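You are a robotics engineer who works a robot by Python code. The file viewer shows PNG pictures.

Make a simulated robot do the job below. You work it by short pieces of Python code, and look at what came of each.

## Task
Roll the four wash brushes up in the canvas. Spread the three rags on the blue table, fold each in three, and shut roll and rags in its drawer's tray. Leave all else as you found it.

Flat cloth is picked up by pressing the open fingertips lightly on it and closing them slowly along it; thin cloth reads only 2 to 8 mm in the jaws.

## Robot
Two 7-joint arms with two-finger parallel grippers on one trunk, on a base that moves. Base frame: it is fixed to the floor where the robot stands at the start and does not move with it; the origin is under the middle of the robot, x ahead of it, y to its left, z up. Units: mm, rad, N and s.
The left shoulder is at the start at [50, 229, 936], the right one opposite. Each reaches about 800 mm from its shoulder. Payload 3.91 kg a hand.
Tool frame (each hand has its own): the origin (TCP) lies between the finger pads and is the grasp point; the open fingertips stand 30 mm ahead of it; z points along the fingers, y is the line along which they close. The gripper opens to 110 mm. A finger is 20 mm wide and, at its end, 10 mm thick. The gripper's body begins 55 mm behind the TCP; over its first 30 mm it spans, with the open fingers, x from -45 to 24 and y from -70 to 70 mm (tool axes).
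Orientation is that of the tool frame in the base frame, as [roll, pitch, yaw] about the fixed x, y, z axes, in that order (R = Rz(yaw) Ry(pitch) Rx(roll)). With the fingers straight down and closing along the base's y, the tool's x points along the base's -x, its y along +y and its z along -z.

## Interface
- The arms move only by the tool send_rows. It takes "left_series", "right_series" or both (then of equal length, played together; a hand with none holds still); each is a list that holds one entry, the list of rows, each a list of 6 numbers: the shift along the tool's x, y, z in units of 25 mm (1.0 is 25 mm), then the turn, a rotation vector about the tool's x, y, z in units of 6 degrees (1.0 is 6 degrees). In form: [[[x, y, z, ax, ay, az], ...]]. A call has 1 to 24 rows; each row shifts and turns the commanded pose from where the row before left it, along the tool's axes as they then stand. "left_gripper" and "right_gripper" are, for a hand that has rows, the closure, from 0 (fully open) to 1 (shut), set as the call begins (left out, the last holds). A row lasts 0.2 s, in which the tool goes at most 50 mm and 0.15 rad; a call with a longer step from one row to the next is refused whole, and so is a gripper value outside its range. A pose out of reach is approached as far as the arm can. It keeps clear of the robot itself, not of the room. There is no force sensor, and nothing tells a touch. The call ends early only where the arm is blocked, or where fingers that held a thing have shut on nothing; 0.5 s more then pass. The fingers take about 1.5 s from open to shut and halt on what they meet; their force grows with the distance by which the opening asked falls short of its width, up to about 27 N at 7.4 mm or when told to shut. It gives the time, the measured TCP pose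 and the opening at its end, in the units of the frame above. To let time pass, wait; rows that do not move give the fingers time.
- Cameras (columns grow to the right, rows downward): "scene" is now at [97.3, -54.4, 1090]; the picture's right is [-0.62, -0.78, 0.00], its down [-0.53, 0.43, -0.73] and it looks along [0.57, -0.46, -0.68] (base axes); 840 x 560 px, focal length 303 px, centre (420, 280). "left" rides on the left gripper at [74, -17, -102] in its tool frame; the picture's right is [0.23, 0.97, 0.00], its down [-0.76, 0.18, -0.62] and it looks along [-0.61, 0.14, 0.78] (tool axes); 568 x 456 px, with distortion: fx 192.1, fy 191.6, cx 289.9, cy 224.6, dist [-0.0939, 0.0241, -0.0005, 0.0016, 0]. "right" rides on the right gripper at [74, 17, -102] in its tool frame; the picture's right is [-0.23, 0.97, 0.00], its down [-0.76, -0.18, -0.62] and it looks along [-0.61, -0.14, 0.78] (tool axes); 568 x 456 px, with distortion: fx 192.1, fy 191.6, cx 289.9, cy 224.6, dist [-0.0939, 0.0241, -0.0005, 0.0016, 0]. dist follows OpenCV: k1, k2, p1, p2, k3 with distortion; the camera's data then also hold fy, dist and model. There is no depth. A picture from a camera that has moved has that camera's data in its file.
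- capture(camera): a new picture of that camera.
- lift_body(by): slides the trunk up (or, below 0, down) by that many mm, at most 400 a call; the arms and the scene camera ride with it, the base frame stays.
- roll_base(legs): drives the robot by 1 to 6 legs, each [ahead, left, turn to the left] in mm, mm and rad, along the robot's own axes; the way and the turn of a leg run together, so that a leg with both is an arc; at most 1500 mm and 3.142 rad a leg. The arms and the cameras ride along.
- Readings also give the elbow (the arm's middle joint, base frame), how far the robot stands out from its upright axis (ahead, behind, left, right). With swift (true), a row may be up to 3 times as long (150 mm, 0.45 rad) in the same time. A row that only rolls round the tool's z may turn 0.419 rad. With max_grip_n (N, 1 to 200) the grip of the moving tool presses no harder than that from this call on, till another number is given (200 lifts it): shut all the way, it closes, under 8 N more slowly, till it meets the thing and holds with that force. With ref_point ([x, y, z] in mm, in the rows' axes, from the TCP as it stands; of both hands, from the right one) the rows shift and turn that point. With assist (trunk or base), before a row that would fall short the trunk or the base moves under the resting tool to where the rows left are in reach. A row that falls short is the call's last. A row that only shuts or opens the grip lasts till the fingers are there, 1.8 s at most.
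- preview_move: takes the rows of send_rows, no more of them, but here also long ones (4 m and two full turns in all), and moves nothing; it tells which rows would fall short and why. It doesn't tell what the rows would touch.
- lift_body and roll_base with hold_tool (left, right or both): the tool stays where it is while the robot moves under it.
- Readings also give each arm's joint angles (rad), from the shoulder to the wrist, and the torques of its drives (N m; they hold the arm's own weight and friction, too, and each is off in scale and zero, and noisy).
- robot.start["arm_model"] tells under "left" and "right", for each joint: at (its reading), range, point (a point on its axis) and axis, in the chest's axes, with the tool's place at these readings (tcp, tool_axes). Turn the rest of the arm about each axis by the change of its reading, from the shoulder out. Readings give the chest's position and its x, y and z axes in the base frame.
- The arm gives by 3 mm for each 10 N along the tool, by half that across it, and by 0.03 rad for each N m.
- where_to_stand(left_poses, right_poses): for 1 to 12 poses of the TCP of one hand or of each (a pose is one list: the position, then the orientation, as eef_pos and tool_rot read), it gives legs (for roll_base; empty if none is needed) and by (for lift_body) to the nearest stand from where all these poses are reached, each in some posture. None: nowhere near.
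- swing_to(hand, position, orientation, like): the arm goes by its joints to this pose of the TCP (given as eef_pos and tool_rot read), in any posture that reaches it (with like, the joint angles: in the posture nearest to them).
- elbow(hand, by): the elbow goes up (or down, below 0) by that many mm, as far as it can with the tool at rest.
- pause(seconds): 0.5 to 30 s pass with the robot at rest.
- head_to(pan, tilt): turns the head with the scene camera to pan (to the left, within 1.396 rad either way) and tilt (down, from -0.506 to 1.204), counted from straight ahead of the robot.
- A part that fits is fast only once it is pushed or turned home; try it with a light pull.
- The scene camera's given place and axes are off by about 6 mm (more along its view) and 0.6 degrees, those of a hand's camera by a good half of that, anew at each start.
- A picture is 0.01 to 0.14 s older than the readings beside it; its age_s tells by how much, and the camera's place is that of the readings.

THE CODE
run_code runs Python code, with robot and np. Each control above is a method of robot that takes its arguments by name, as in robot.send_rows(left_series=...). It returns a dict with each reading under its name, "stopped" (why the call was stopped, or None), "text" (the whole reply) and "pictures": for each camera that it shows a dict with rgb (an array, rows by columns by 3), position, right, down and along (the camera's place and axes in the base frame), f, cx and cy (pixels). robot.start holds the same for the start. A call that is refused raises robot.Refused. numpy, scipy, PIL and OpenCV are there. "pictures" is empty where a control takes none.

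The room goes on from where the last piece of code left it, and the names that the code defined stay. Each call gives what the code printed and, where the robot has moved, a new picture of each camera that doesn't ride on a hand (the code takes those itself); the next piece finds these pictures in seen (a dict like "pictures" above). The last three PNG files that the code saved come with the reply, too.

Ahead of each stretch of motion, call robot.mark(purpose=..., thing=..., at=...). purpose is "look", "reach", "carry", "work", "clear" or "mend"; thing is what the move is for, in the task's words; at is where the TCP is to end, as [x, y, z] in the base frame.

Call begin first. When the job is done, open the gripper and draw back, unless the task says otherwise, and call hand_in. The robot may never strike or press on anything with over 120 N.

Request:
begin()

```text
The code runs in /workdir/runs/start0.
time_s: 0.0
left_eef_pos: [409.8, -74.6, 840.3]
left_tool_rot: [-3.14, 0.004, 3.134]
left_gripper_width: 109.9
left_joint angles: [1.445, -0.054, -1.117, 1.47, 1.379, -2.009, 1.443]
left_joint torques: [12.69, -1.01, 5.99, 2.26, -0.01, 0.1, 0.05]
left_elbow: [356.9, 193.8, 906.0]
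right_eef_pos: [334.1, -348.2, 842.7]
right_tool_rot: [3.14, 0.005, -3.138]
right_gripper_width: 109.9
right_joint angles: [0.974, 1.328, -0.546, 2.162, -1.436, 2.007, -2.354]
right_joint torques: [7.68, 4.3, 5.06, -0.35, 0.05, 0.03, 0.02]
right_elbow: [129.9, -526.9, 902.0]
trunk travel left (down, up): [-156.0, 347.0]
robot x, y, heading: [0.7, -2.8, 0.0]
stands out: [460.0, 300.0, 300.0, 600.0]
chest position: [0.2, -0.1, 935.8]
chest axes: [[1.0, 0.0, 0.0], [0.0, 1.0, 0.0], [0.0, 0.0, 1.0]]
head pan, tilt: [-0.674, 0.75]
at 0 s; pictures: scene
```

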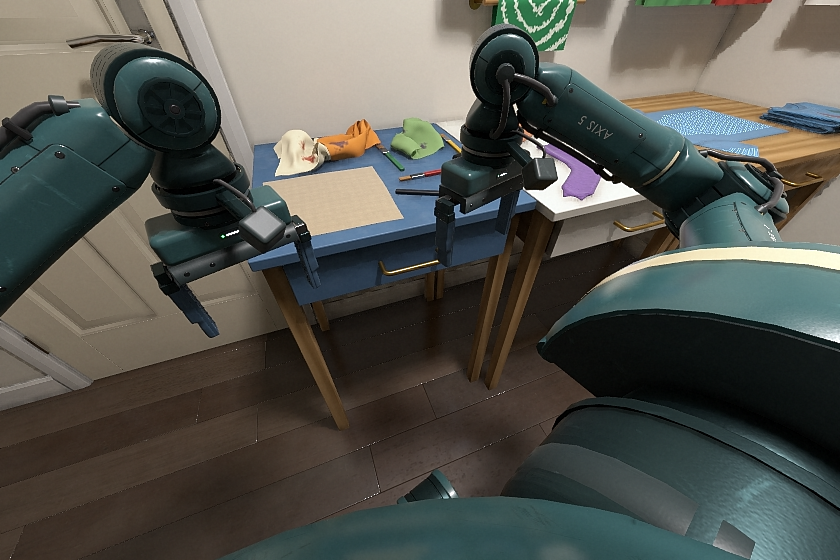

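```python
import numpy as np, cv2, json
from PIL import Image
print(robot.start.keys())
print(robot.start['text'])
for k,v in robot.start.items():
    if k not in ('pictures','text'): print(k,v)
P={}
for c in ['scene','left','right']:
    r=robot.capture(camera=c)
    p=r['pictures'][c]; P[c]=p
    print(c,{k:v for k,v in p.items() if k!='rgb'})
Image.fromarray(P['scene']['rgb'][80:320,220:640]).resize((1680,960),Image.LANCZOS).save('s.png')
Image.fromarray(P['left']['rgb']).resize((1136,912),Image.LANCZOS).save('l.png')
Image.fromarray(P['right']['rgb']).resize((1136,912),Image.LANCZOS).save('r.png')
```

```text
dict_keys(['stopped', 'text', 'time_s', 'left_eef_pos', 'left_tool_rot', 'left_gripper_width', 'left_joint angles', 'left_joint torques', 'left_elbow', 'right_eef_pos', 'right_tool_rot', 'right_gripper_width', 'right_joint angles', 'right_joint torques', 'right_elbow', 'trunk travel left (down, up)', 'robot x, y, heading', 'stands out', 'chest position', 'chest axes', 'head pan, tilt', 'pictures', 'arm_model'])
time_s: 0.0
left_eef_pos: [409.8, -74.6, 840.3]
left_tool_rot: [-3.14, 0.004, 3.134]
left_gripper_width: 109.9
left_joint angles: [1.445, -0.054, -1.117, 1.47, 1.379, -2.009, 1.443]
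left_joint torques: [12.69, -1.01, 5.99, 2.26, -0.01, 0.1, 0.05]
left_elbow: [356.9, 193.8, 906.0]
right_eef_pos: [334.1, -348.2, 842.7]
right_tool_rot: [3.14, 0.005, -3.138]
right_gripper_width: 109.9
right_joint angles: [0.974, 1.328, -0.546, 2.162, -1.436, 2.007, -2.354]
right_joint torques: [7.68, 4.3, 5.06, -0.35, 0.05, 0.03, 0.02]
right_elbow: [129.9, -526.9, 902.0]
trunk travel left (down, up): [-156.0, 347.0]
robot x, y, heading: [0.7, -2.8, 0.0]
stands out: [460.0, 300.0, 300.0, 600.0]
chest position: [0.2, -0.1, 935.8]
chest axes: [[1.0, 0.0, 0.0], [0.0, 1.0, 0.0], [0.0, 0.0, 1.0]]
head pan, tilt: [-0.674, 0.75]
stopped None
time_s 0.0
left_eef_pos [409.8, -74.6, 840.3]
left_tool_rot [-3.14, 0.004, 3.134]
left_gripper_width 109.9
left_joint angles [1.445, -0.054, -1.117, 1.47, 1.379, -2.009, 1.443]
left_joint torques [12.69, -1.01, 5.99, 2.26, -0.01, 0.1, 0.05]
left_elbow [356.9, 193.8, 906.0]
right_eef_pos [334.1, -348.2, 842.7]
right_tool_rot [3.14, 0.005, -3.138]
right_gripper_width 109.9
right_joint angles [0.974, 1.328, -0.546, 2.162, -1.436, 2.007, -2.354]
right_joint torques [7.68, 4.3, 5.06, -0.35, 0.05, 0.03, 0.02]
right_elbow [129.9, -526.9, 902.0]
trunk travel left (down, up) [-156.0, 347.0]
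robot x, y, heading [0.7, -2.8, 0.0]
stands out [460.0, 300.0, 300.0, 600.0]
chest position [0.2, -0.1, 935.8]
chest axes [[1.0, 0.0, 0.0], [0.0, 1.0, 0.0], [0.0, 0.0, 1.0]]
head pan, tilt [-0.674, 0.75]
arm_model {'left': {'at': [1.44478, -0.05376, -1.11666, 1.46939, 1.37898, -2.00835, 1.44304], 'range': [[-1.15192, 2.96706], [-0.40143, 2.56563], [-2.56563, 2.56563], [0.03491, 2.51327], [-2.86234, 2.86234], [-2.00713, 2.00713], [-3.00197, 3.00197]], 'point': [[50.0, 164.6, 0.0], [50.0, 229.0, 0.0], [142.1, 224.0, -11.7], [357.2, 194.4, -30.1], [387.3, 108.9, 7.4], [409.2, -74.3, 94.4], [409.4, -74.5, 39.4]], 'axis': [[0.0, -1.0, 0.0], [0.1257, 0.0, 0.9921], [-0.9906, 0.0538, 0.1256], [-0.1364, -0.438, -0.8885], [-0.1075, 0.8982, -0.4263], [-0.9927, -0.1202, -0.003], [-0.0033, 0.0024, 1.0]], 'slides': [False, False, False, False, False, False, False], 'tcp': [409.8, -74.8, -95.6], 'tool_axes': [[-1.0, 0.0072, -0.0033], [0.0072, 1.0, -0.0024], [0.0033, -0.0024, -1.0]]}, 'right': {'at': [0.9732, 1.32785, -0.54629, 2.16159, -1.43641, 2.00626, -2.35358], 'range': [[-1.15192, 2.96706], [-0.40143, 2.56563], [-2.56563, 2.56563], [0.03491, 2.51327], [-2.86234, 2.86234], [-2.00713, 2.00713], [-3.00197, 3.00197]], 'point': [[50.0, -164.6, 0.0], [50.0, -229.0, 0.0], [68.5, -319.3, -12.6], [129.6, -527.4, -33.5], [203.8, -480.3, 9.9], [333.3, -348.8, 96.9], [333.6, -348.6, 41.9]], 'axis': [[0.0, -1.0, 0.0], [-0.5627, 0.0, -0.8267], [0.1989, -0.9706, -0.1354], [-0.3933, -0.2056, 0.8961], [0.6346, 0.6445, 0.4264], [-0.7119, 0.7022, -0.0018], [0.0048, 0.0023, -1.0]], 'slides': [False, False, False, False, False, False, False], 'tcp': [334.2, -348.3, -93.1], 'tool_axes': [[-1.0, -0.0043, -0.0048], [-0.0043, 1.0, 0.0022], [0.0048, 0.0023, -1.0]]}}
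scene {'position': array([  97.3,  -54.4, 1090. ]), 'right': array([-0.6244, -0.7811,  0.    ]), 'down': array([-0.5327,  0.4258, -0.7314]), 'along': array([ 0.5713, -0.4567, -0.682 ]), 'f': 302.7, 'cx': 420.0, 'cy': 280.0, 'age_s': 0.078}
left {'position': array([335.1, -91.4, 941.3]), 'right': array([-0.2203,  0.9754, -0.0028]), 'down': array([0.7602, 0.1735, 0.626 ]), 'along': array([ 0.6112,  0.1358, -0.7798]), 'f': 192.1, 'cx': 289.9, 'cy': 224.6, 'fy': 191.6, 'dist': array([-0.0939,  0.0241, -0.0005,  0.0016,  0.    ]), 'model': 'radial', 'age_s': 0.089}
right {'position': array([ 260.2, -330.4,  944.5]), 'right': array([0.2231, 0.9748, 0.0039]), 'down': array([ 0.7588, -0.1762,  0.627 ]), 'along': array([ 0.6119, -0.1369, -0.779 ]), 'f': 192.1, 'cx': 289.9, 'cy': 224.6, 'fy': 191.6, 'dist': array([-0.0939,  0.0241, -0.0005,  0.0016,  0.    ]), 'model': 'radial', 'age_s': 0.08}
at 0 s; pictures: s.png, l.png, r.png
```

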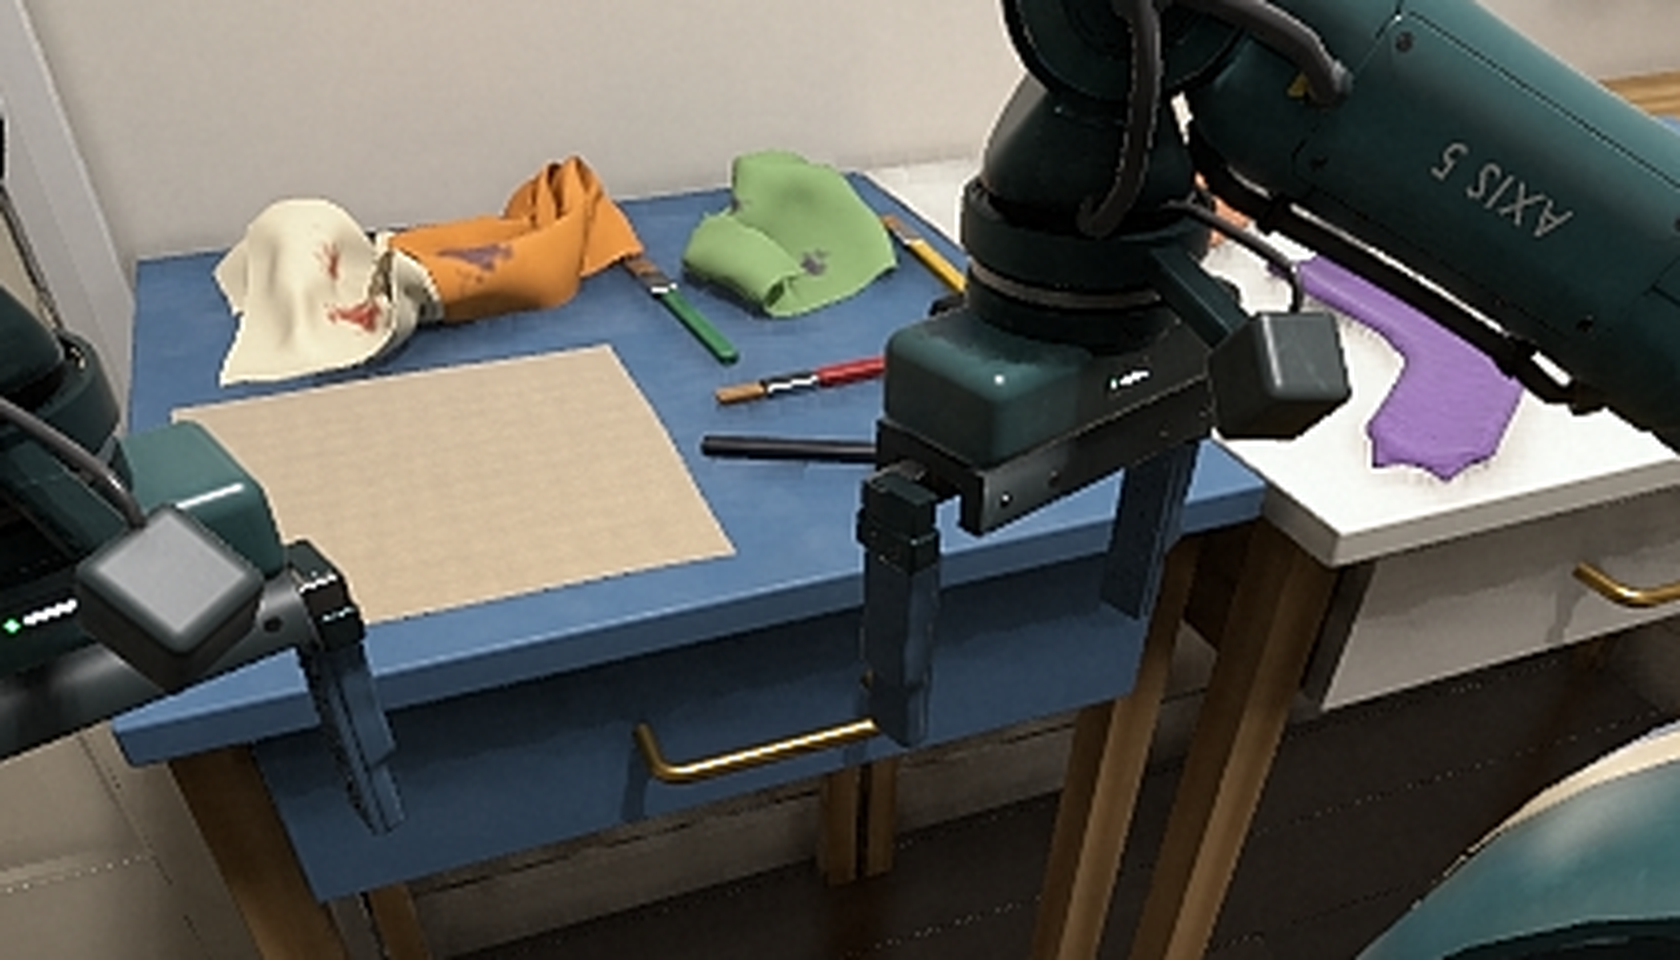

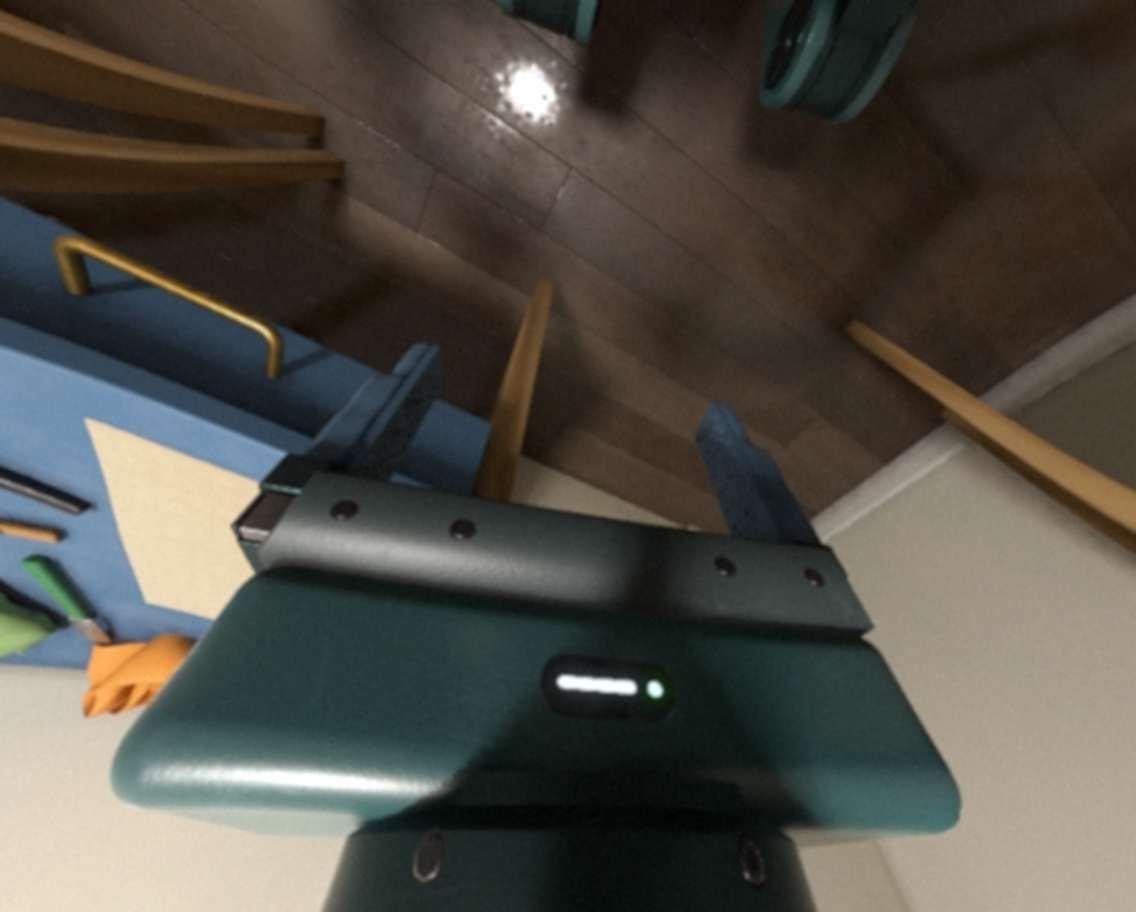

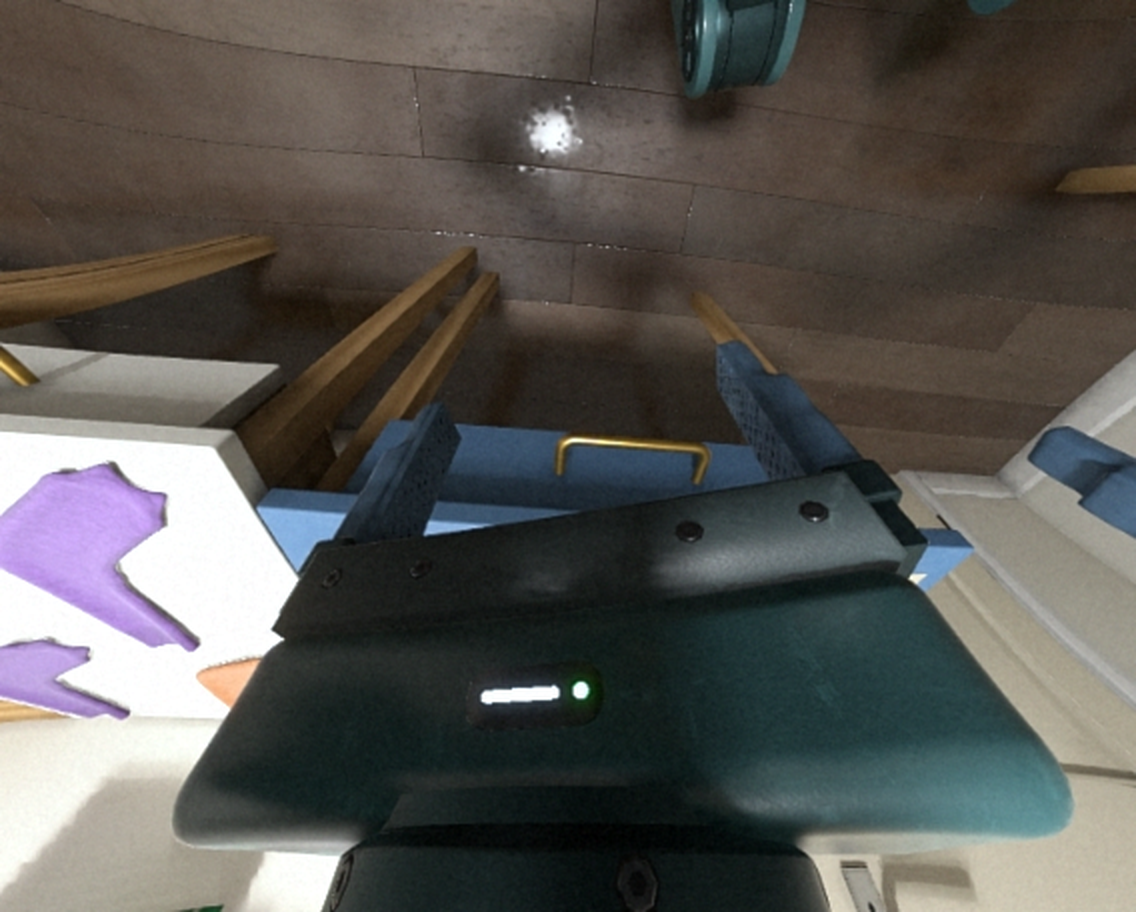

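```python
from scipy.spatial.transform import Rotation as Rot
np.set_printoptions(precision=1,suppress=True,linewidth=160)
def ray(p,u,v):
    if 'dist' in p:
        K=np.array([[p['f'],0,p['cx']],[0,p['fy'],p['cy']],[0,0,1]])
        x,y=cv2.undistortPointsIter(np.array([[[u,v]]],float),K,np.array(p['dist'],float),None,None,(cv2.TERM_CRITERIA_COUNT|cv2.TERM_CRITERIA_EPS,100,1e-9))[0,0]
    else:
        x=(u-p['cx'])/p['f'];y=(v-p['cy'])/p['f']
    d=x*np.array(p['right'])+y*np.array(p['down'])+np.array(p['along'])
    return np.array(p['position'],float),d/np.linalg.norm(d)
def onz(p,u,v,z):
    o,d=ray(p,u,v); return o+d*(z-o[2])/d[2]
def proj(p,X):
    X=np.atleast_2d(np.array(X,float))-p['position']
    z=X@p['along'];x=X@p['right']/z;y=X@p['down']/z
    if 'dist' in p:
        k1,k2,p1,p2,k3=p['dist'];r2=x*x+y*y;f=1+k1*r2+k2*r2*r2
        xd=x*f+2*p1*x*y+p2*(r2+2*x*x);yd=y*f+p1*(r2+2*y*y)+2*p2*x*y
        out=np.stack([p['f']*xd+p['cx'],p['fy']*yd+p['cy']],1)
        out[(z<=0)|(r2>6)]=-1e4
        return out
    out=np.stack([p['f']*x+p['cx'],p['f']*y+p['cy']],1); out[z<=0]=-1e4
    return out
def tri(*obs):
    A=np.zeros((3,3));b=np.zeros(3);R=[]
    for p,u,v in obs:
        o,d=ray(p,u,v);M=np.eye(3)-np.outer(d,d);A+=M;b+=M@o;R.append((o,M))
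    X=np.linalg.solve(A,b)
    return X,[round(float(np.linalg.norm(M@(X-o))),1) for o,M in R]
S=lambda u,v:(P['scene'],220+u/4-0.375,80+v/4-0.375)
L=lambda u,v:(P['left'],u/2-.25,v/2-.25)
Rr=lambda u,v:(P['right'],u/2-.25,v/2-.25)
print('canvas FR',tri(S(735,553),L(85,418)))
print('canvas BR',tri(S(610,346),L(143,600)))
print('black end',tri(S(704,443),L(88,507)))
print('green end',tri(S(733,358),L(28,562)))
print('handle L att',tri(S(643,729),L(273,375),Rr(697,482)))
print('handle L cor',tri(S(664,774),L(275,333),Rr(704,450)))
print('handle R cor',tri(L(62,243),Rr(565,440)))
print('handle R att',tri(L(80,290),Rr(559,472)))
print('table FL',tri(S(115,735),Rr(973,548)))
print('table FR',tri(S(1265,490),Rr(257,507)))
print('drawer bot R',tri(S(1130,692),Rr(392,421)))
print('leg FL foot',tri((P['scene'],342,428),L(545,280),Rr(698,293)))
```

```text
canvas FR (array([ 503. , -339.1,  783.5]), [4.0, 4.0])
canvas BR (array([ 728.2, -415.4,  786.8]), [7.7, 7.7])
black end (array([ 591.6, -385.9,  786.2]), [7.4, 7.4])
green end (array([ 670.5, -463.3,  787.7]), [5.6, 5.6])
handle L att (array([ 503.7, -281.6,  707.6]), [2.8, 2.7, 0.9])
handle L cor (array([ 471.8, -273.5,  704.6]), [3.5, 3.1, 1.5])
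handle R cor (array([ 435.7, -381.9,  705.7]), [0.1, 0.1])
handle R att (array([ 466.8, -395. ,  703.5]), [1.8, 1.8])
table FL (array([569.6, -72.8, 771.8]), [0.6, 0.6])
table FR (array([ 356.9, -526.6,  818.5]), [3.2, 3.2])
drawer bot R (array([ 402. , -530.1,  675.4]), [1.6, 1.6])
leg FL foot (array([ 589.6, -112.4,    5.1]), [8.7, 9.1, 0.5])
at 0 s; pictures: none, as the robot has not moved
```

```python
def ortho(p,z,x0,x1,y0,y1,s=1.5,fr=None,grid=50):
    # rows: x from x1 (top) to x0; cols: y from y1 (left) to y0
    H=int((x1-x0)*s);W=int((y1-y0)*s)
    xs=x1-(np.arange(H)+.5)/s; ys=y1-(np.arange(W)+.5)/s
    X,Y=np.meshgrid(xs,ys,indexing='ij')
    Q=np.stack([X.ravel(),Y.ravel(),np.full(X.size,float(z))],1)
    if fr is not None: Q=fr(Q)
    uv=proj(p,Q).astype(np.float32)
    im=cv2.remap(p['rgb'],uv[:,0].reshape(H,W),uv[:,1].reshape(H,W),cv2.INTER_CUBIC)
    im=np.ascontiguousarray(im)
    if grid:
        ov=im.copy()
        for x in range(int(np.ceil(x0/grid)*grid),int(x1)+1,grid):
            r=int((x1-x)*s);cv2.line(ov,(0,r),(W,r),(255,255,0),1)
        for y in range(int(np.ceil(y0/grid)*grid),int(y1)+1,grid):
            c=int((y1-y)*s);cv2.line(ov,(c,0),(c,H),(255,255,0),1)
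        im=cv2.addWeighted(im,.75,ov,.25,0)
        for x in range(int(np.ceil(x0/grid)*grid),int(x1)+1,grid):
            r=int((x1-x)*s);cv2.putText(im,str(x),(2,r-2),0,.45,(255,0,255),1,cv2.LINE_AA)
        for y in range(int(np.ceil(y0/grid)*grid),int(y1)+1,grid):
            c=int((y1-y)*s);cv2.putText(im,str(y),(c+2,12),0,.45,(255,0,255),1,cv2.LINE_AA)
    return im
def save(im,n): Image.fromarray(im).save(n)
for n,uv in dict(FL=(113,727),BL=(137,262),BR=(862,172),FR=(1265,488),cFR=(735,553),cBR=(610,346),cBL=(172,410)).items():
    print(n,onz(*S(*uv),780))
save(ortho(P['scene'],780,300,1100,-850,50,1.2),'o.png')
```

```text
FL [564.1 -73.3 780. ]
BL [1099.6 -244.   780. ]
BR [ 936.7 -791.1  780. ]
FR [ 393.2 -599.3  780. ]
cFR [ 514.  -346.5  780. ]
cBR [ 760.5 -430.3  780. ]
cBL [ 840.6 -185.4  780. ]
at 0 s; pictures: o.png
```

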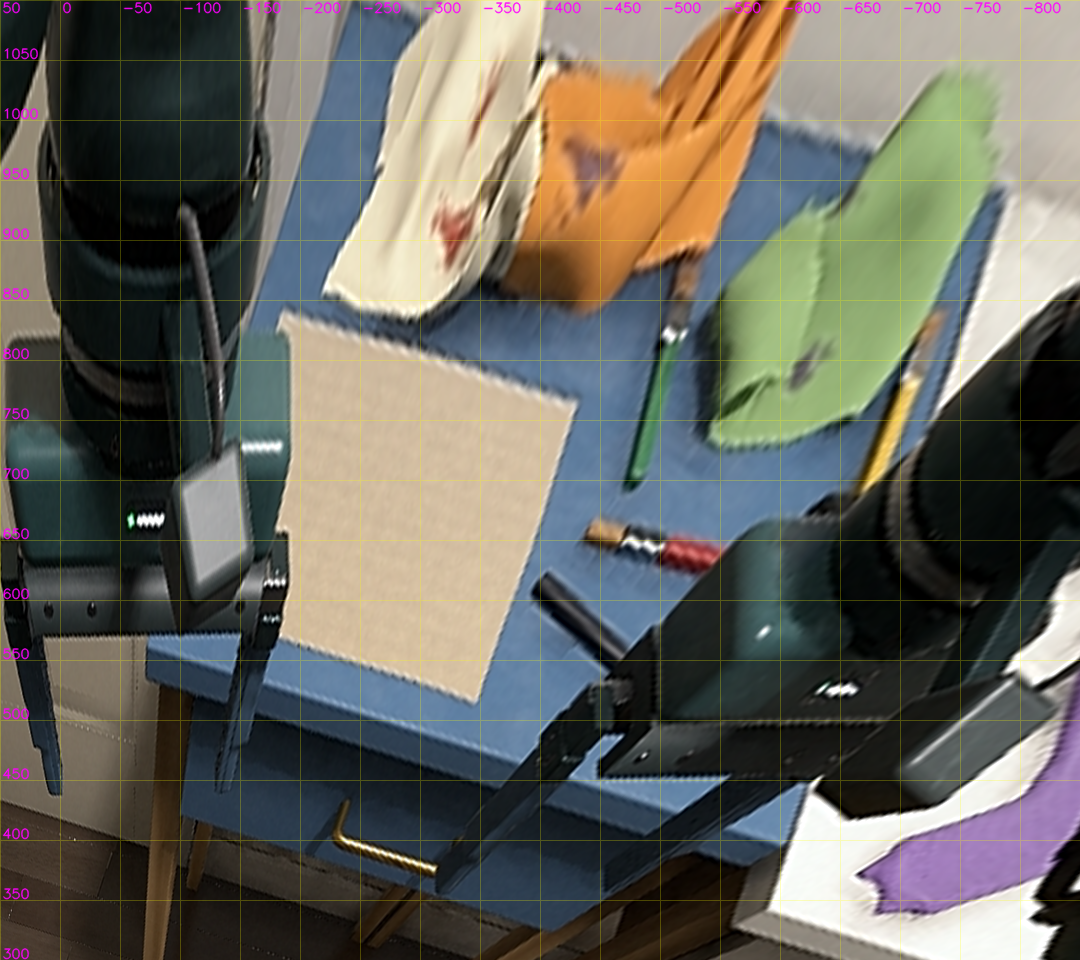

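```python
print('foot left',onz(*L(850,325),0),onz(*Rr(1058,187),0),tri(L(850,325),Rr(1058,187)))
print('leg dir',[onz(*L(1130,520),z) for z in (300,500,700)])
print('FR foot',tri(L(343,170),Rr(490,275),(P['scene'],474,381)))
print('white FL foot',tri(L(322,127),Rr(468,250),(P['scene'],492,389)))
print('wheel',tri(L(560,35),Rr(740,95)), onz(*L(830,122),60),onz(*Rr(740,95),60))
print('white FL top corner',tri(S(1337,537),Rr(215,447)))
save(ortho(P['left'],0,-400,1200,-900,900,.55,grid=100),'o.png')
```

```text
foot left [513.8 660.3   0. ] [524.6 667.    0. ] (array([510.2, 627.9,  38.5]), [4.0, 4.0])
leg dir [array([ 746.1, 1549.4,  300. ]), array([ 618. , 1037.7,  500. ]), array([489.8, 526. , 700. ])]
FR foot (array([ 452.6, -607.6,  -57.8]), [8.5, 6.5, 10.7])
white FL foot (array([ 382.3, -637.7,  -52.3]), [7.4, 6.4, 9.5])
wheel (array([ 238.2, -139.2,  383.5]), [3.2, 3.2]) [173.5 336.2  60. ] [230.3 -30.8  60. ]
white FL top corner (array([ 332.1, -557.6,  792.2]), [4.4, 4.4])
at 0 s; pictures: o.png
```

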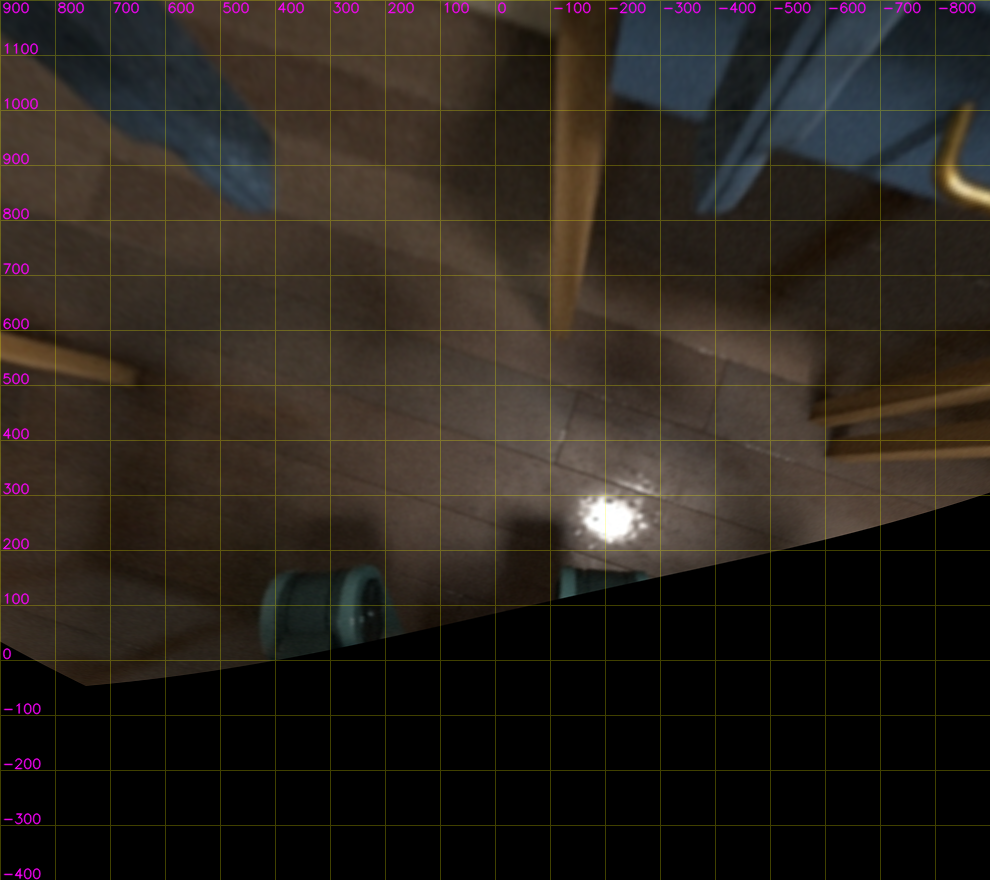

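```python
def show(r):
    ks=['time_s','stopped','left_eef_pos','left_tool_rot','left_gripper_width','right_eef_pos','right_tool_rot','right_gripper_width']
    print({k:r.get(k) for k in ks})
robot.mark(purpose='reach',thing='wash brushes on the blue table',at=[400,-660,1090])
r=robot.lift_body(by=250); show(r)
r=robot.roll_base(legs=[[189,-202,-0.314]]); print(r['text'])
r=robot.head_to(pan=0,tilt=0.9); print(r['text'])
```

```text
{'time_s': 4.0, 'stopped': None, 'left_eef_pos': [409.5, -74.8, 1089.3], 'left_tool_rot': [-3.14, 0.004, 3.134], 'left_gripper_width': 109.9, 'right_eef_pos': [334.4, -348.4, 1091.7], 'right_tool_rot': [3.14, 0.003, -3.136], 'right_gripper_width': 109.9}
time_s: 6.3
left_eef_pos: [521.9, -433.6, 1089.4]
left_tool_rot: [-3.141, 0.001, 2.819]
left_gripper_width: 109.9
left_joint angles: [1.45, -0.054, -1.119, 1.466, 1.384, -2.007, 1.443]
left_joint torques: [12.77, -0.94, 6.08, 2.49, 0.0, 0.06, 0.06]
left_elbow: [555.0, -159.9, 1155.9]
right_eef_pos: [364.9, -669.9, 1091.5]
right_tool_rot: [3.136, 0.003, 2.831]
right_gripper_width: 109.9
right_joint angles: [0.986, 1.33, -0.559, 2.161, -1.433, 2.004, -2.354]
right_joint torques: [7.96, 4.37, 5.04, -0.15, 0.07, 0.04, 0.01]
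right_elbow: [114.0, -775.0, 1151.9]
trunk travel left (down, up): [-405.0, 98.0]
robot x, y, heading: [153.6, -234.8, -0.316]
stands out: [460.0, 300.0, 300.0, 600.0]
chest position: [155.1, -235.5, 1184.6]
chest axes: [[0.9506, -0.3104, -0.0009], [0.3104, 0.9506, 0.0015], [0.0004, -0.0018, 1.0]]
head pan, tilt: [-0.674, 0.75]
time_s: 7.8
left_eef_pos: [521.3, -431.1, 1090.1]
left_tool_rot: [-3.14, 0.003, 2.819]
left_gripper_width: 109.9
left_joint angles: [1.45, -0.054, -1.119, 1.468, 1.384, -2.007, 1.443]
left_joint torques: [12.55, -1.09, 6.16, 1.93, 0.0, 0.06, 0.05]
left_elbow: [555.0, -158.9, 1156.1]
right_eef_pos: [364.6, -667.9, 1092.6]
right_tool_rot: [3.14, 0.005, 2.831]
right_gripper_width: 109.9
right_joint angles: [0.986, 1.33, -0.559, 2.161, -1.433, 2.005, -2.354]
right_joint torques: [7.66, 4.2, 5.06, -0.29, 0.02, 0.02, 0.02]
right_elbow: [114.0, -775.0, 1151.9]
trunk travel left (down, up): [-405.0, 98.0]
robot x, y, heading: [149.5, -234.9, -0.316]
stands out: [460.0, 300.0, 300.0, 600.0]
chest position: [154.6, -232.8, 1184.7]
chest axes: [[0.9508, -0.3098, 0.0], [0.3098, 0.9508, 0.0], [0.0, 0.0, 1.0]]
head pan, tilt: [0.0, 0.901]
at 8 s; pictures: scene
```

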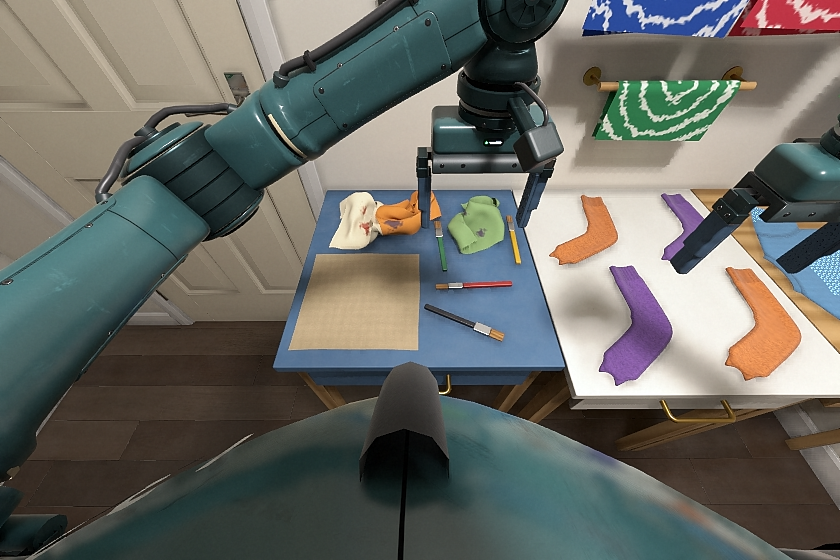

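```python
P0=dict(P)
def cap(c):
    r=robot.capture(camera=c); return r['pictures'][c]
P={c:cap(c) for c in ['scene','left','right']}
P1=dict(P)
def crop(p,u0,v0,u1,v1,k,n):
    im=Image.fromarray(p['rgb'][v0:v1,u0:u1]).resize(((u1-u0)*k,(v1-v0)*k),Image.LANCZOS); im.save(n)
crop(P['scene'],260,170,590,400,5,'s.png')
crop(P['left'],0,0,568,456,2,'l.png')
crop(P['right'],0,0,568,456,2,'r.png')
print({k:v for k,v in P['scene'].items() if k!='rgb'})
```

```text
{'position': array([ 257.7, -266.7, 1326.4]), 'right': array([-0.3, -1. ,  0. ]), 'down': array([-0.7,  0.2, -0.6]), 'along': array([ 0.6, -0.2, -0.8]), 'f': 302.7, 'cx': 420.0, 'cy': 280.0, 'age_s': 0.071}
at 8 s; pictures: s.png, l.png, r.png
```

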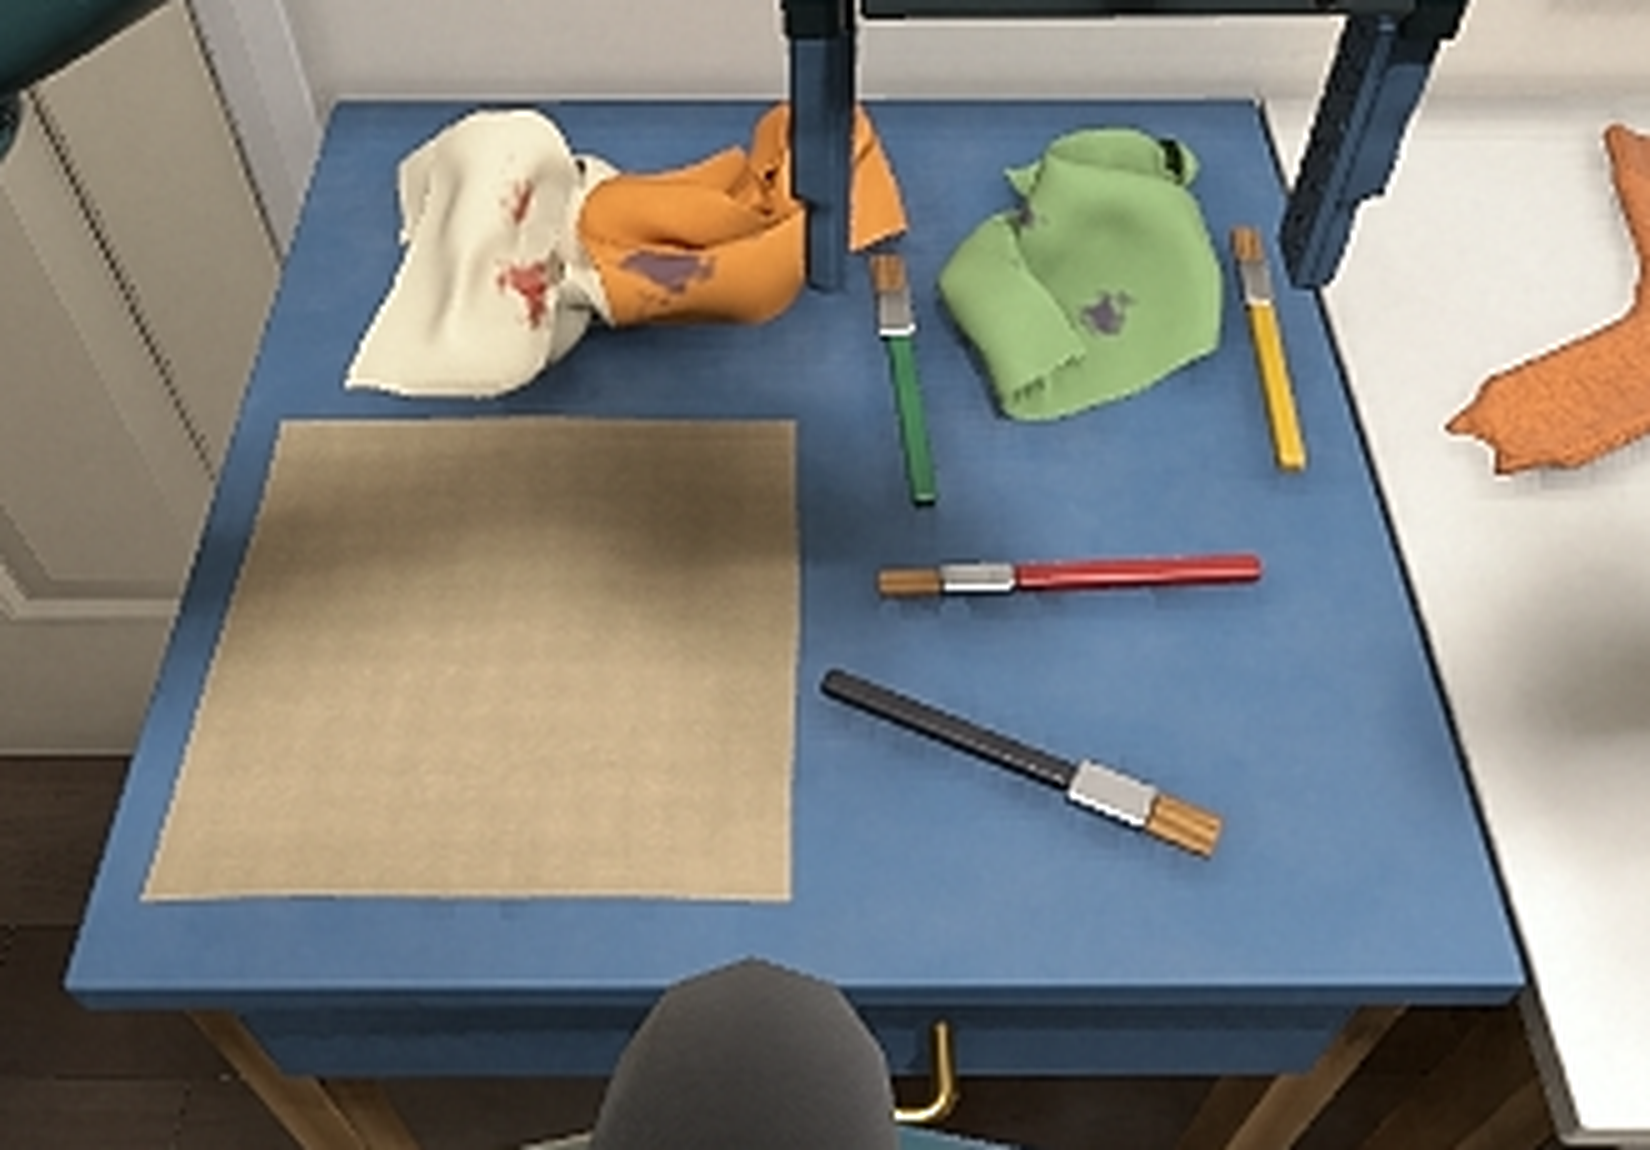

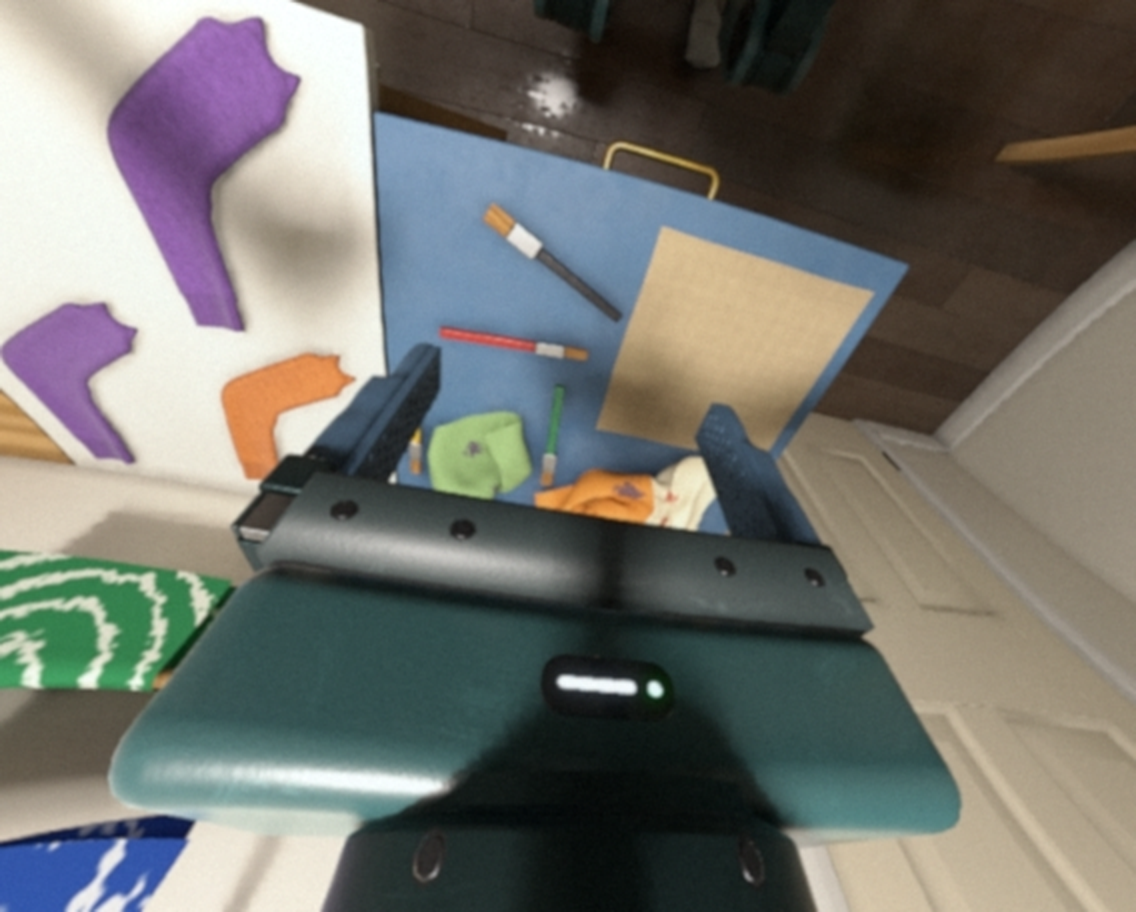

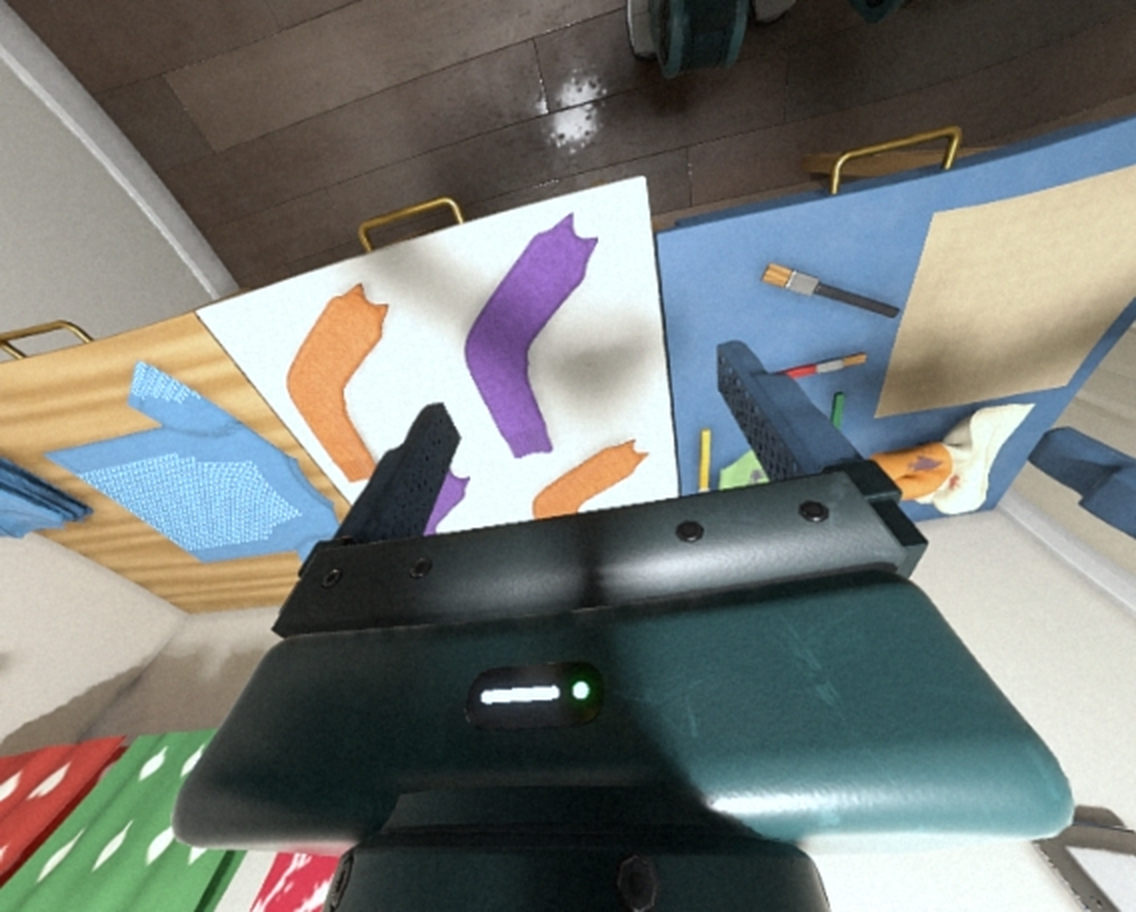

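```python
S=lambda u,v:(P['scene'],260+(u+.5)/5-.5,170+(v+.5)/5-.5)
obs={'cFR':[S(791,901),L(663,227),Rr(934,213)],
'cBR':[S(795,421),L(597,429),Rr(874,417)],
'cBL':[S(280,421),Rr(1067,386)],
'cFL':[S(140,900),L(873,292)],
'tFL':[S(65,986),L(908,265)],
'tFR':[S(1522,984),L(375,112),Rr(659,234)],
'blk end':[S(825,677),L(620,318),Rr(897,314)],
'blk tip':[S(1216,836),L(490,213),Rr(766,272)],
'red tip':[S(879,578),L(587,356),Rr(865,357)],
'red end':[S(1261,565),L(441,331)],
'grn end':[S(926,497),L(560,386),Rr(839,394)],
'yel end':[S(1293,463),Rr(706,430)],
'wh corner':[S(345,385),Rr(1034,405)],
'white FL':[L(364,25),Rr(644,177)],
'hR':[S(945,1110),L(617,146),Rr(838,158)],
'hL':[L(716,174),Rr(957,131)],
}
for k,o in obs.items():
    print(k,*tri(*o), 'LR:',tri(*o[-2:])[0], 'S@780',onz(*o[0],780))
```

```text
cFR [ 509.3 -346.7  775.4] [2.8, 4.0, 2.3] LR: [ 506.4 -352.2  786.1] S@780 [ 506.1 -343.3  780. ]
cBR [ 745.4 -426.5  779. ] [4.9, 5.1, 1.1] LR: [ 734.6 -430.2  788.3] S@780 [ 749.5 -423.7  780. ]
cBL [ 836.7 -180.3  772.3] [0.0, 0.0] LR: [ 836.7 -180.3  772.3] S@780 [ 828.6 -181.5  780. ]
cFL [599.  -95.7 749.6] [4.3, 4.3] LR: [599.  -95.7 749.6] S@780 [ 585.3 -102.3  780. ]
tFL [570.5 -65.5 749.6] [4.1, 4.1] LR: [570.5 -65.5 749.6] S@780 [558.  -73.7 780. ]
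tFR [ 391.7 -594.   780.5] [3.0, 1.3, 2.0] LR: [ 393.1 -593.5  783.3] S@780 [ 388.8 -594.1  780. ]
blk end [ 596.2 -391.9  784.8] [4.1, 5.1, 1.6] LR: [ 589.3 -397.2  796.1] S@780 [ 601.1 -389.3  780. ]
blk tip [ 479.4 -512.4  784.4] [1.1, 0.8, 0.7] LR: [ 479.6 -512.5  786. ] S@780 [ 480. -514.  780.]
red tip [ 636.7 -431.1  785.2] [4.7, 4.7, 0.9] LR: [ 629.7 -434.5  793.1] S@780 [ 644.6 -429.9  780. ]
red end [ 580.6 -583.5  806.2] [0.9, 0.9] LR: [ 580.6 -583.5  806.2] S@780 [ 597.3 -598.7  780. ]
grn end [ 673.1 -467.5  786.6] [4.9, 4.8, 0.2] LR: [ 665.9 -469.9  793.1] S@780 [ 683.2 -467.6  780. ]
yel end [ 638.3 -635.7  790.2] [2.2, 2.2] LR: [ 638.3 -635.7  790.2] S@780 [ 648.3 -644.   780. ]
wh corner [ 850.8 -214.7  773.2] [0.2, 0.2] LR: [ 850.8 -214.7  773.2] S@780 [ 843.8 -215.3  780. ]
white FL [ 342.8 -584.2  776.5] [0.6, 0.6] LR: [ 342.8 -584.2  776.5] S@780 [ 343.2 -582.5  780. ]
hR [ 437.4 -386.3  698.9] [1.8, 1.1, 1.1] LR: [ 438.1 -386.6  700.9] S@780 [ 412.5 -370.9  780. ]
hL [ 470.2 -286.8  718.7] [0.4, 0.4] LR: [ 470.2 -286.8  718.7] S@780 [ 467.3 -304.8  780. ]
at 8 s; pictures: none, as the robot has not moved
```

```python
from scipy.optimize import least_squares
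def corr(p,c):
    Rm=np.stack([p['right'],p['down'],p['along']],1)
    q=dict(p); q['position']=np.array(p['position'])+Rm@c[:3]
    R2=Rm@Rot.from_rotvec(c[3:]).as_matrix()
    q['right'],q['down'],q['along']=R2.T
    return q
s1=lambda u,v:('scene',P1['scene'],260+(u+.5)/5-.5,170+(v+.5)/5-.5)
l1=lambda u,v:('left',P1['left'],u/2-.25,v/2-.25)
r1=lambda u,v:('right',P1['right'],u/2-.25,v/2-.25)
s0=lambda u,v:('scene',P0['scene'],220+u/4-.375,80+v/4-.375)
l0=lambda u,v:('left',P0['left'],u/2-.25,v/2-.25)
r0=lambda u,v:('right',P0['right'],u/2-.25,v/2-.25)
OB={'cFR':(1,[s1(791,901),l1(663,227),r1(934,213),s0(735,553),l0(85,418)]),
'cBR':(1,[s1(795,421),l1(597,429),r1(874,417),s0(610,346),l0(143,600)]),
'cBL':(1,[s1(280,421),r1(1067,386),s0(172,410)]),
'cFL':(1,[s1(140,900),l1(873,292)]),
'tFL':(0,[s1(65,986),l1(908,265),s0(113,727),r0(973,548)]),
'tFR':(0,[s1(1522,984),l1(375,112),r1(659,234)]),
'tBL':(0,[s1(336,102),s0(137,262)]),
'tBR':(0,[s1(1256,101),s0(858,173)]),
'blk end':(None,[s1(825,677),l1(620,318),r1(897,314),s0(704,443),l0(88,507)]),
'blk tip':(None,[s1(1216,836),l1(490,213),r1(766,272)]),
'red tip':(None,[s1(879,578),l1(587,356),r1(865,357),s0(718,395),l0(60,537)]),
'red end':(None,[s1(1261,565),l1(441,331)]),
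'grn end':(None,[s1(926,497),l1(560,386),r1(839,394),s0(733,355),l0(28,562)]),
'yel end':(None,[s1(1293,463),r1(706,430)]),
'wh corner':(None,[s1(345,385),r1(1034,405),s0(222,383)]),
'white FL':(None,[l1(364,25),r1(644,177),s0(1337,537),r0(215,447)]),
'hR':(None,[s1(945,1110),l1(617,146),r1(838,158),l0(62,243),r0(565,440)]),
'hL':(None,[l1(716,174),r1(957,131),s0(664,774),l0(275,333),r0(704,450)]),
}
cams=['scene','left','right']
def BA(OB,extra=None,verbose=True):
    names=list(OB); pics={}
    for n in names:
        for o in OB[n][1]: pics.setdefault(id(o[1]),len(pics))
    X0=[tri(*[o[1:] for o in OB[n][1]])[0] if len(OB[n][1])>1 else onz(*OB[n][1][0][1:],780) for n in names]
    nP=len(pics)
    x0=np.r_[np.zeros(18),780,np.zeros(6*nP),np.ravel(X0)]
    sig={'scene':np.r_[4,4,7,[.007]*3],'left':np.r_[2.5,2.5,3.5,[.004]*3],'right':np.r_[2.5,2.5,3.5,[.004]*3]}
    def f(x):
        C={c:x[6*i:6*i+6] for i,c in enumerate(cams)};zt=x[18]
        E=x[19:19+6*nP].reshape(-1,6);X=x[19+6*nP:].reshape(-1,3)
        res=[C[c]/sig[c] for c in cams]+[(E/np.r_[2,2,2,.003,.003,.003]).ravel()]
        for n,Xi in zip(names,X):
            h,os_=OB[n]
            if h is not None: res.append([(Xi[2]-zt-h)/.7])
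            for c,p,u,v in os_:
                res.append((proj(corr(p,C[c]+E[pics[id(p)]]),Xi)[0]-[u,v])/(.5 if c=='scene' else .8))
        if extra: res.append(extra(C))
        return np.concatenate(res)
    s=least_squares(f,x0,loss='soft_l1',f_scale=1.5,x_scale='jac')
    x=s.x;C={c:x[6*i:6*i+6] for i,c in enumerate(cams)}
    X=dict(zip(names,x[19+6*nP:].reshape(-1,3)))
    if verbose:
        print('cost',s.cost,'zt',x[18],'sd',np.sqrt(np.linalg.inv(s.jac.T@s.jac)[18,18]))
        for c in cams: print(c,C[c][:3],np.degrees(C[c][3:])*10,'(0.1deg)')
    return C,x[18],X
C,zt,X=BA(OB)
for k,v in X.items(): print(k,v)
```

```text
cost 23.181935857177905 zt 773.3439311575121 sd 2.983707124344524
scene [ 1.7  0.1 15.8] [-3.2  0.9  2.5] (0.1deg)
left [ 1.7  1.2 -2.4] [-0.9  1.8 -0.1] (0.1deg)
right [-0.9 -0.6  0.4] [ 0.5 -1.8 -0.3] (0.1deg)
cFR [ 509.1 -347.2  774.3]
cBR [ 745.4 -427.6  774.6]
cBL [ 825.7 -190.2  774.5]
cFL [ 588.1 -110.5  774.3]
tFL [562.  -81.2 773.2]
tFR [ 392.5 -594.5  773.3]
tBL [1078.2 -249.5  773.2]
tBR [ 906.8 -766.9  773.4]
blk end [ 598.3 -392.   778.2]
blk tip [ 480.7 -512.7  778.1]
red tip [ 639.5 -431.4  778.8]
red end [ 588.7 -590.5  786.8]
grn end [ 674.6 -467.9  781.7]
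yel end [ 640.7 -637.8  781.2]
wh corner [ 839.2 -223.7  775.8]
white FL [ 341.8 -584.7  770.2]
hR [ 437.8 -387.   700.5]
hL [ 473.9 -276.2  698.5]
at 8 s; pictures: none, as the robot has not moved
```

```python
TH=-0.317; T0=np.array([477.3,-337.9,0]); ZT=774.
RT=Rot.from_euler('z',TH).as_matrix()
# table frame: x into the table from its front edge, y left of its middle, z above the top
def W(q): return np.array(q,float)@RT.T+T0+[0,0,ZT]
def Tb(w): return (np.array(w,float)-T0-[0,0,ZT])@RT
def cap(c):
    p=robot.capture(camera=c)['pictures'][c]; q=corr(p,C[c]); q['raw']=p; q['cam']=c; return q
def top(p,z=0,x0=-40,x1=580,y0=-310,y1=310,s=1.8,grid=50): return ortho(p,z,x0,x1,y0,y1,s,W,grid)
def px(p,u,v,z=0): return Tb(onz(p,u,v,ZT+z))
for k,v in X.items(): print(k,Tb(v))
save(top(corr(P1['scene'],C['scene']),3),'o.png')
save(top(corr(P1['left'],C['left']),3),'l.png')
print(Tb([154.6,-232.8,1184.7]))
```

```text
cFR [33.1  1.1  0.3]
cBR [282.7  -1.7   0.6]
cBL [285.  249.    0.5]
cFL [ 34.4 250.6   0.3]
tFL [  0.4 270.3  -0.8]
tFR [  -0.6 -270.2   -0.7]
tBL [543.4 271.4  -0.8]
tBR [ 541.8 -273.8   -0.6]
blk end [131.8 -13.7   4.2]
blk tip [  57.7 -165.     4.1]
red tip [183.3 -38.3   4.8]
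red end [ 184.6 -205.3   12.8]
grn end [228.  -62.    7.7]
yel end [ 248.7 -234.     7.2]
wh corner [308.3 221.3   1.8]
white FL [ -51.8 -276.8   -3.8]
hR [-22.2 -58.9 -73.5]
hL [-22.4  57.5 -75.5]
[-339.4   -0.7  410.7]
at 8 s; pictures: o.png, l.png
```

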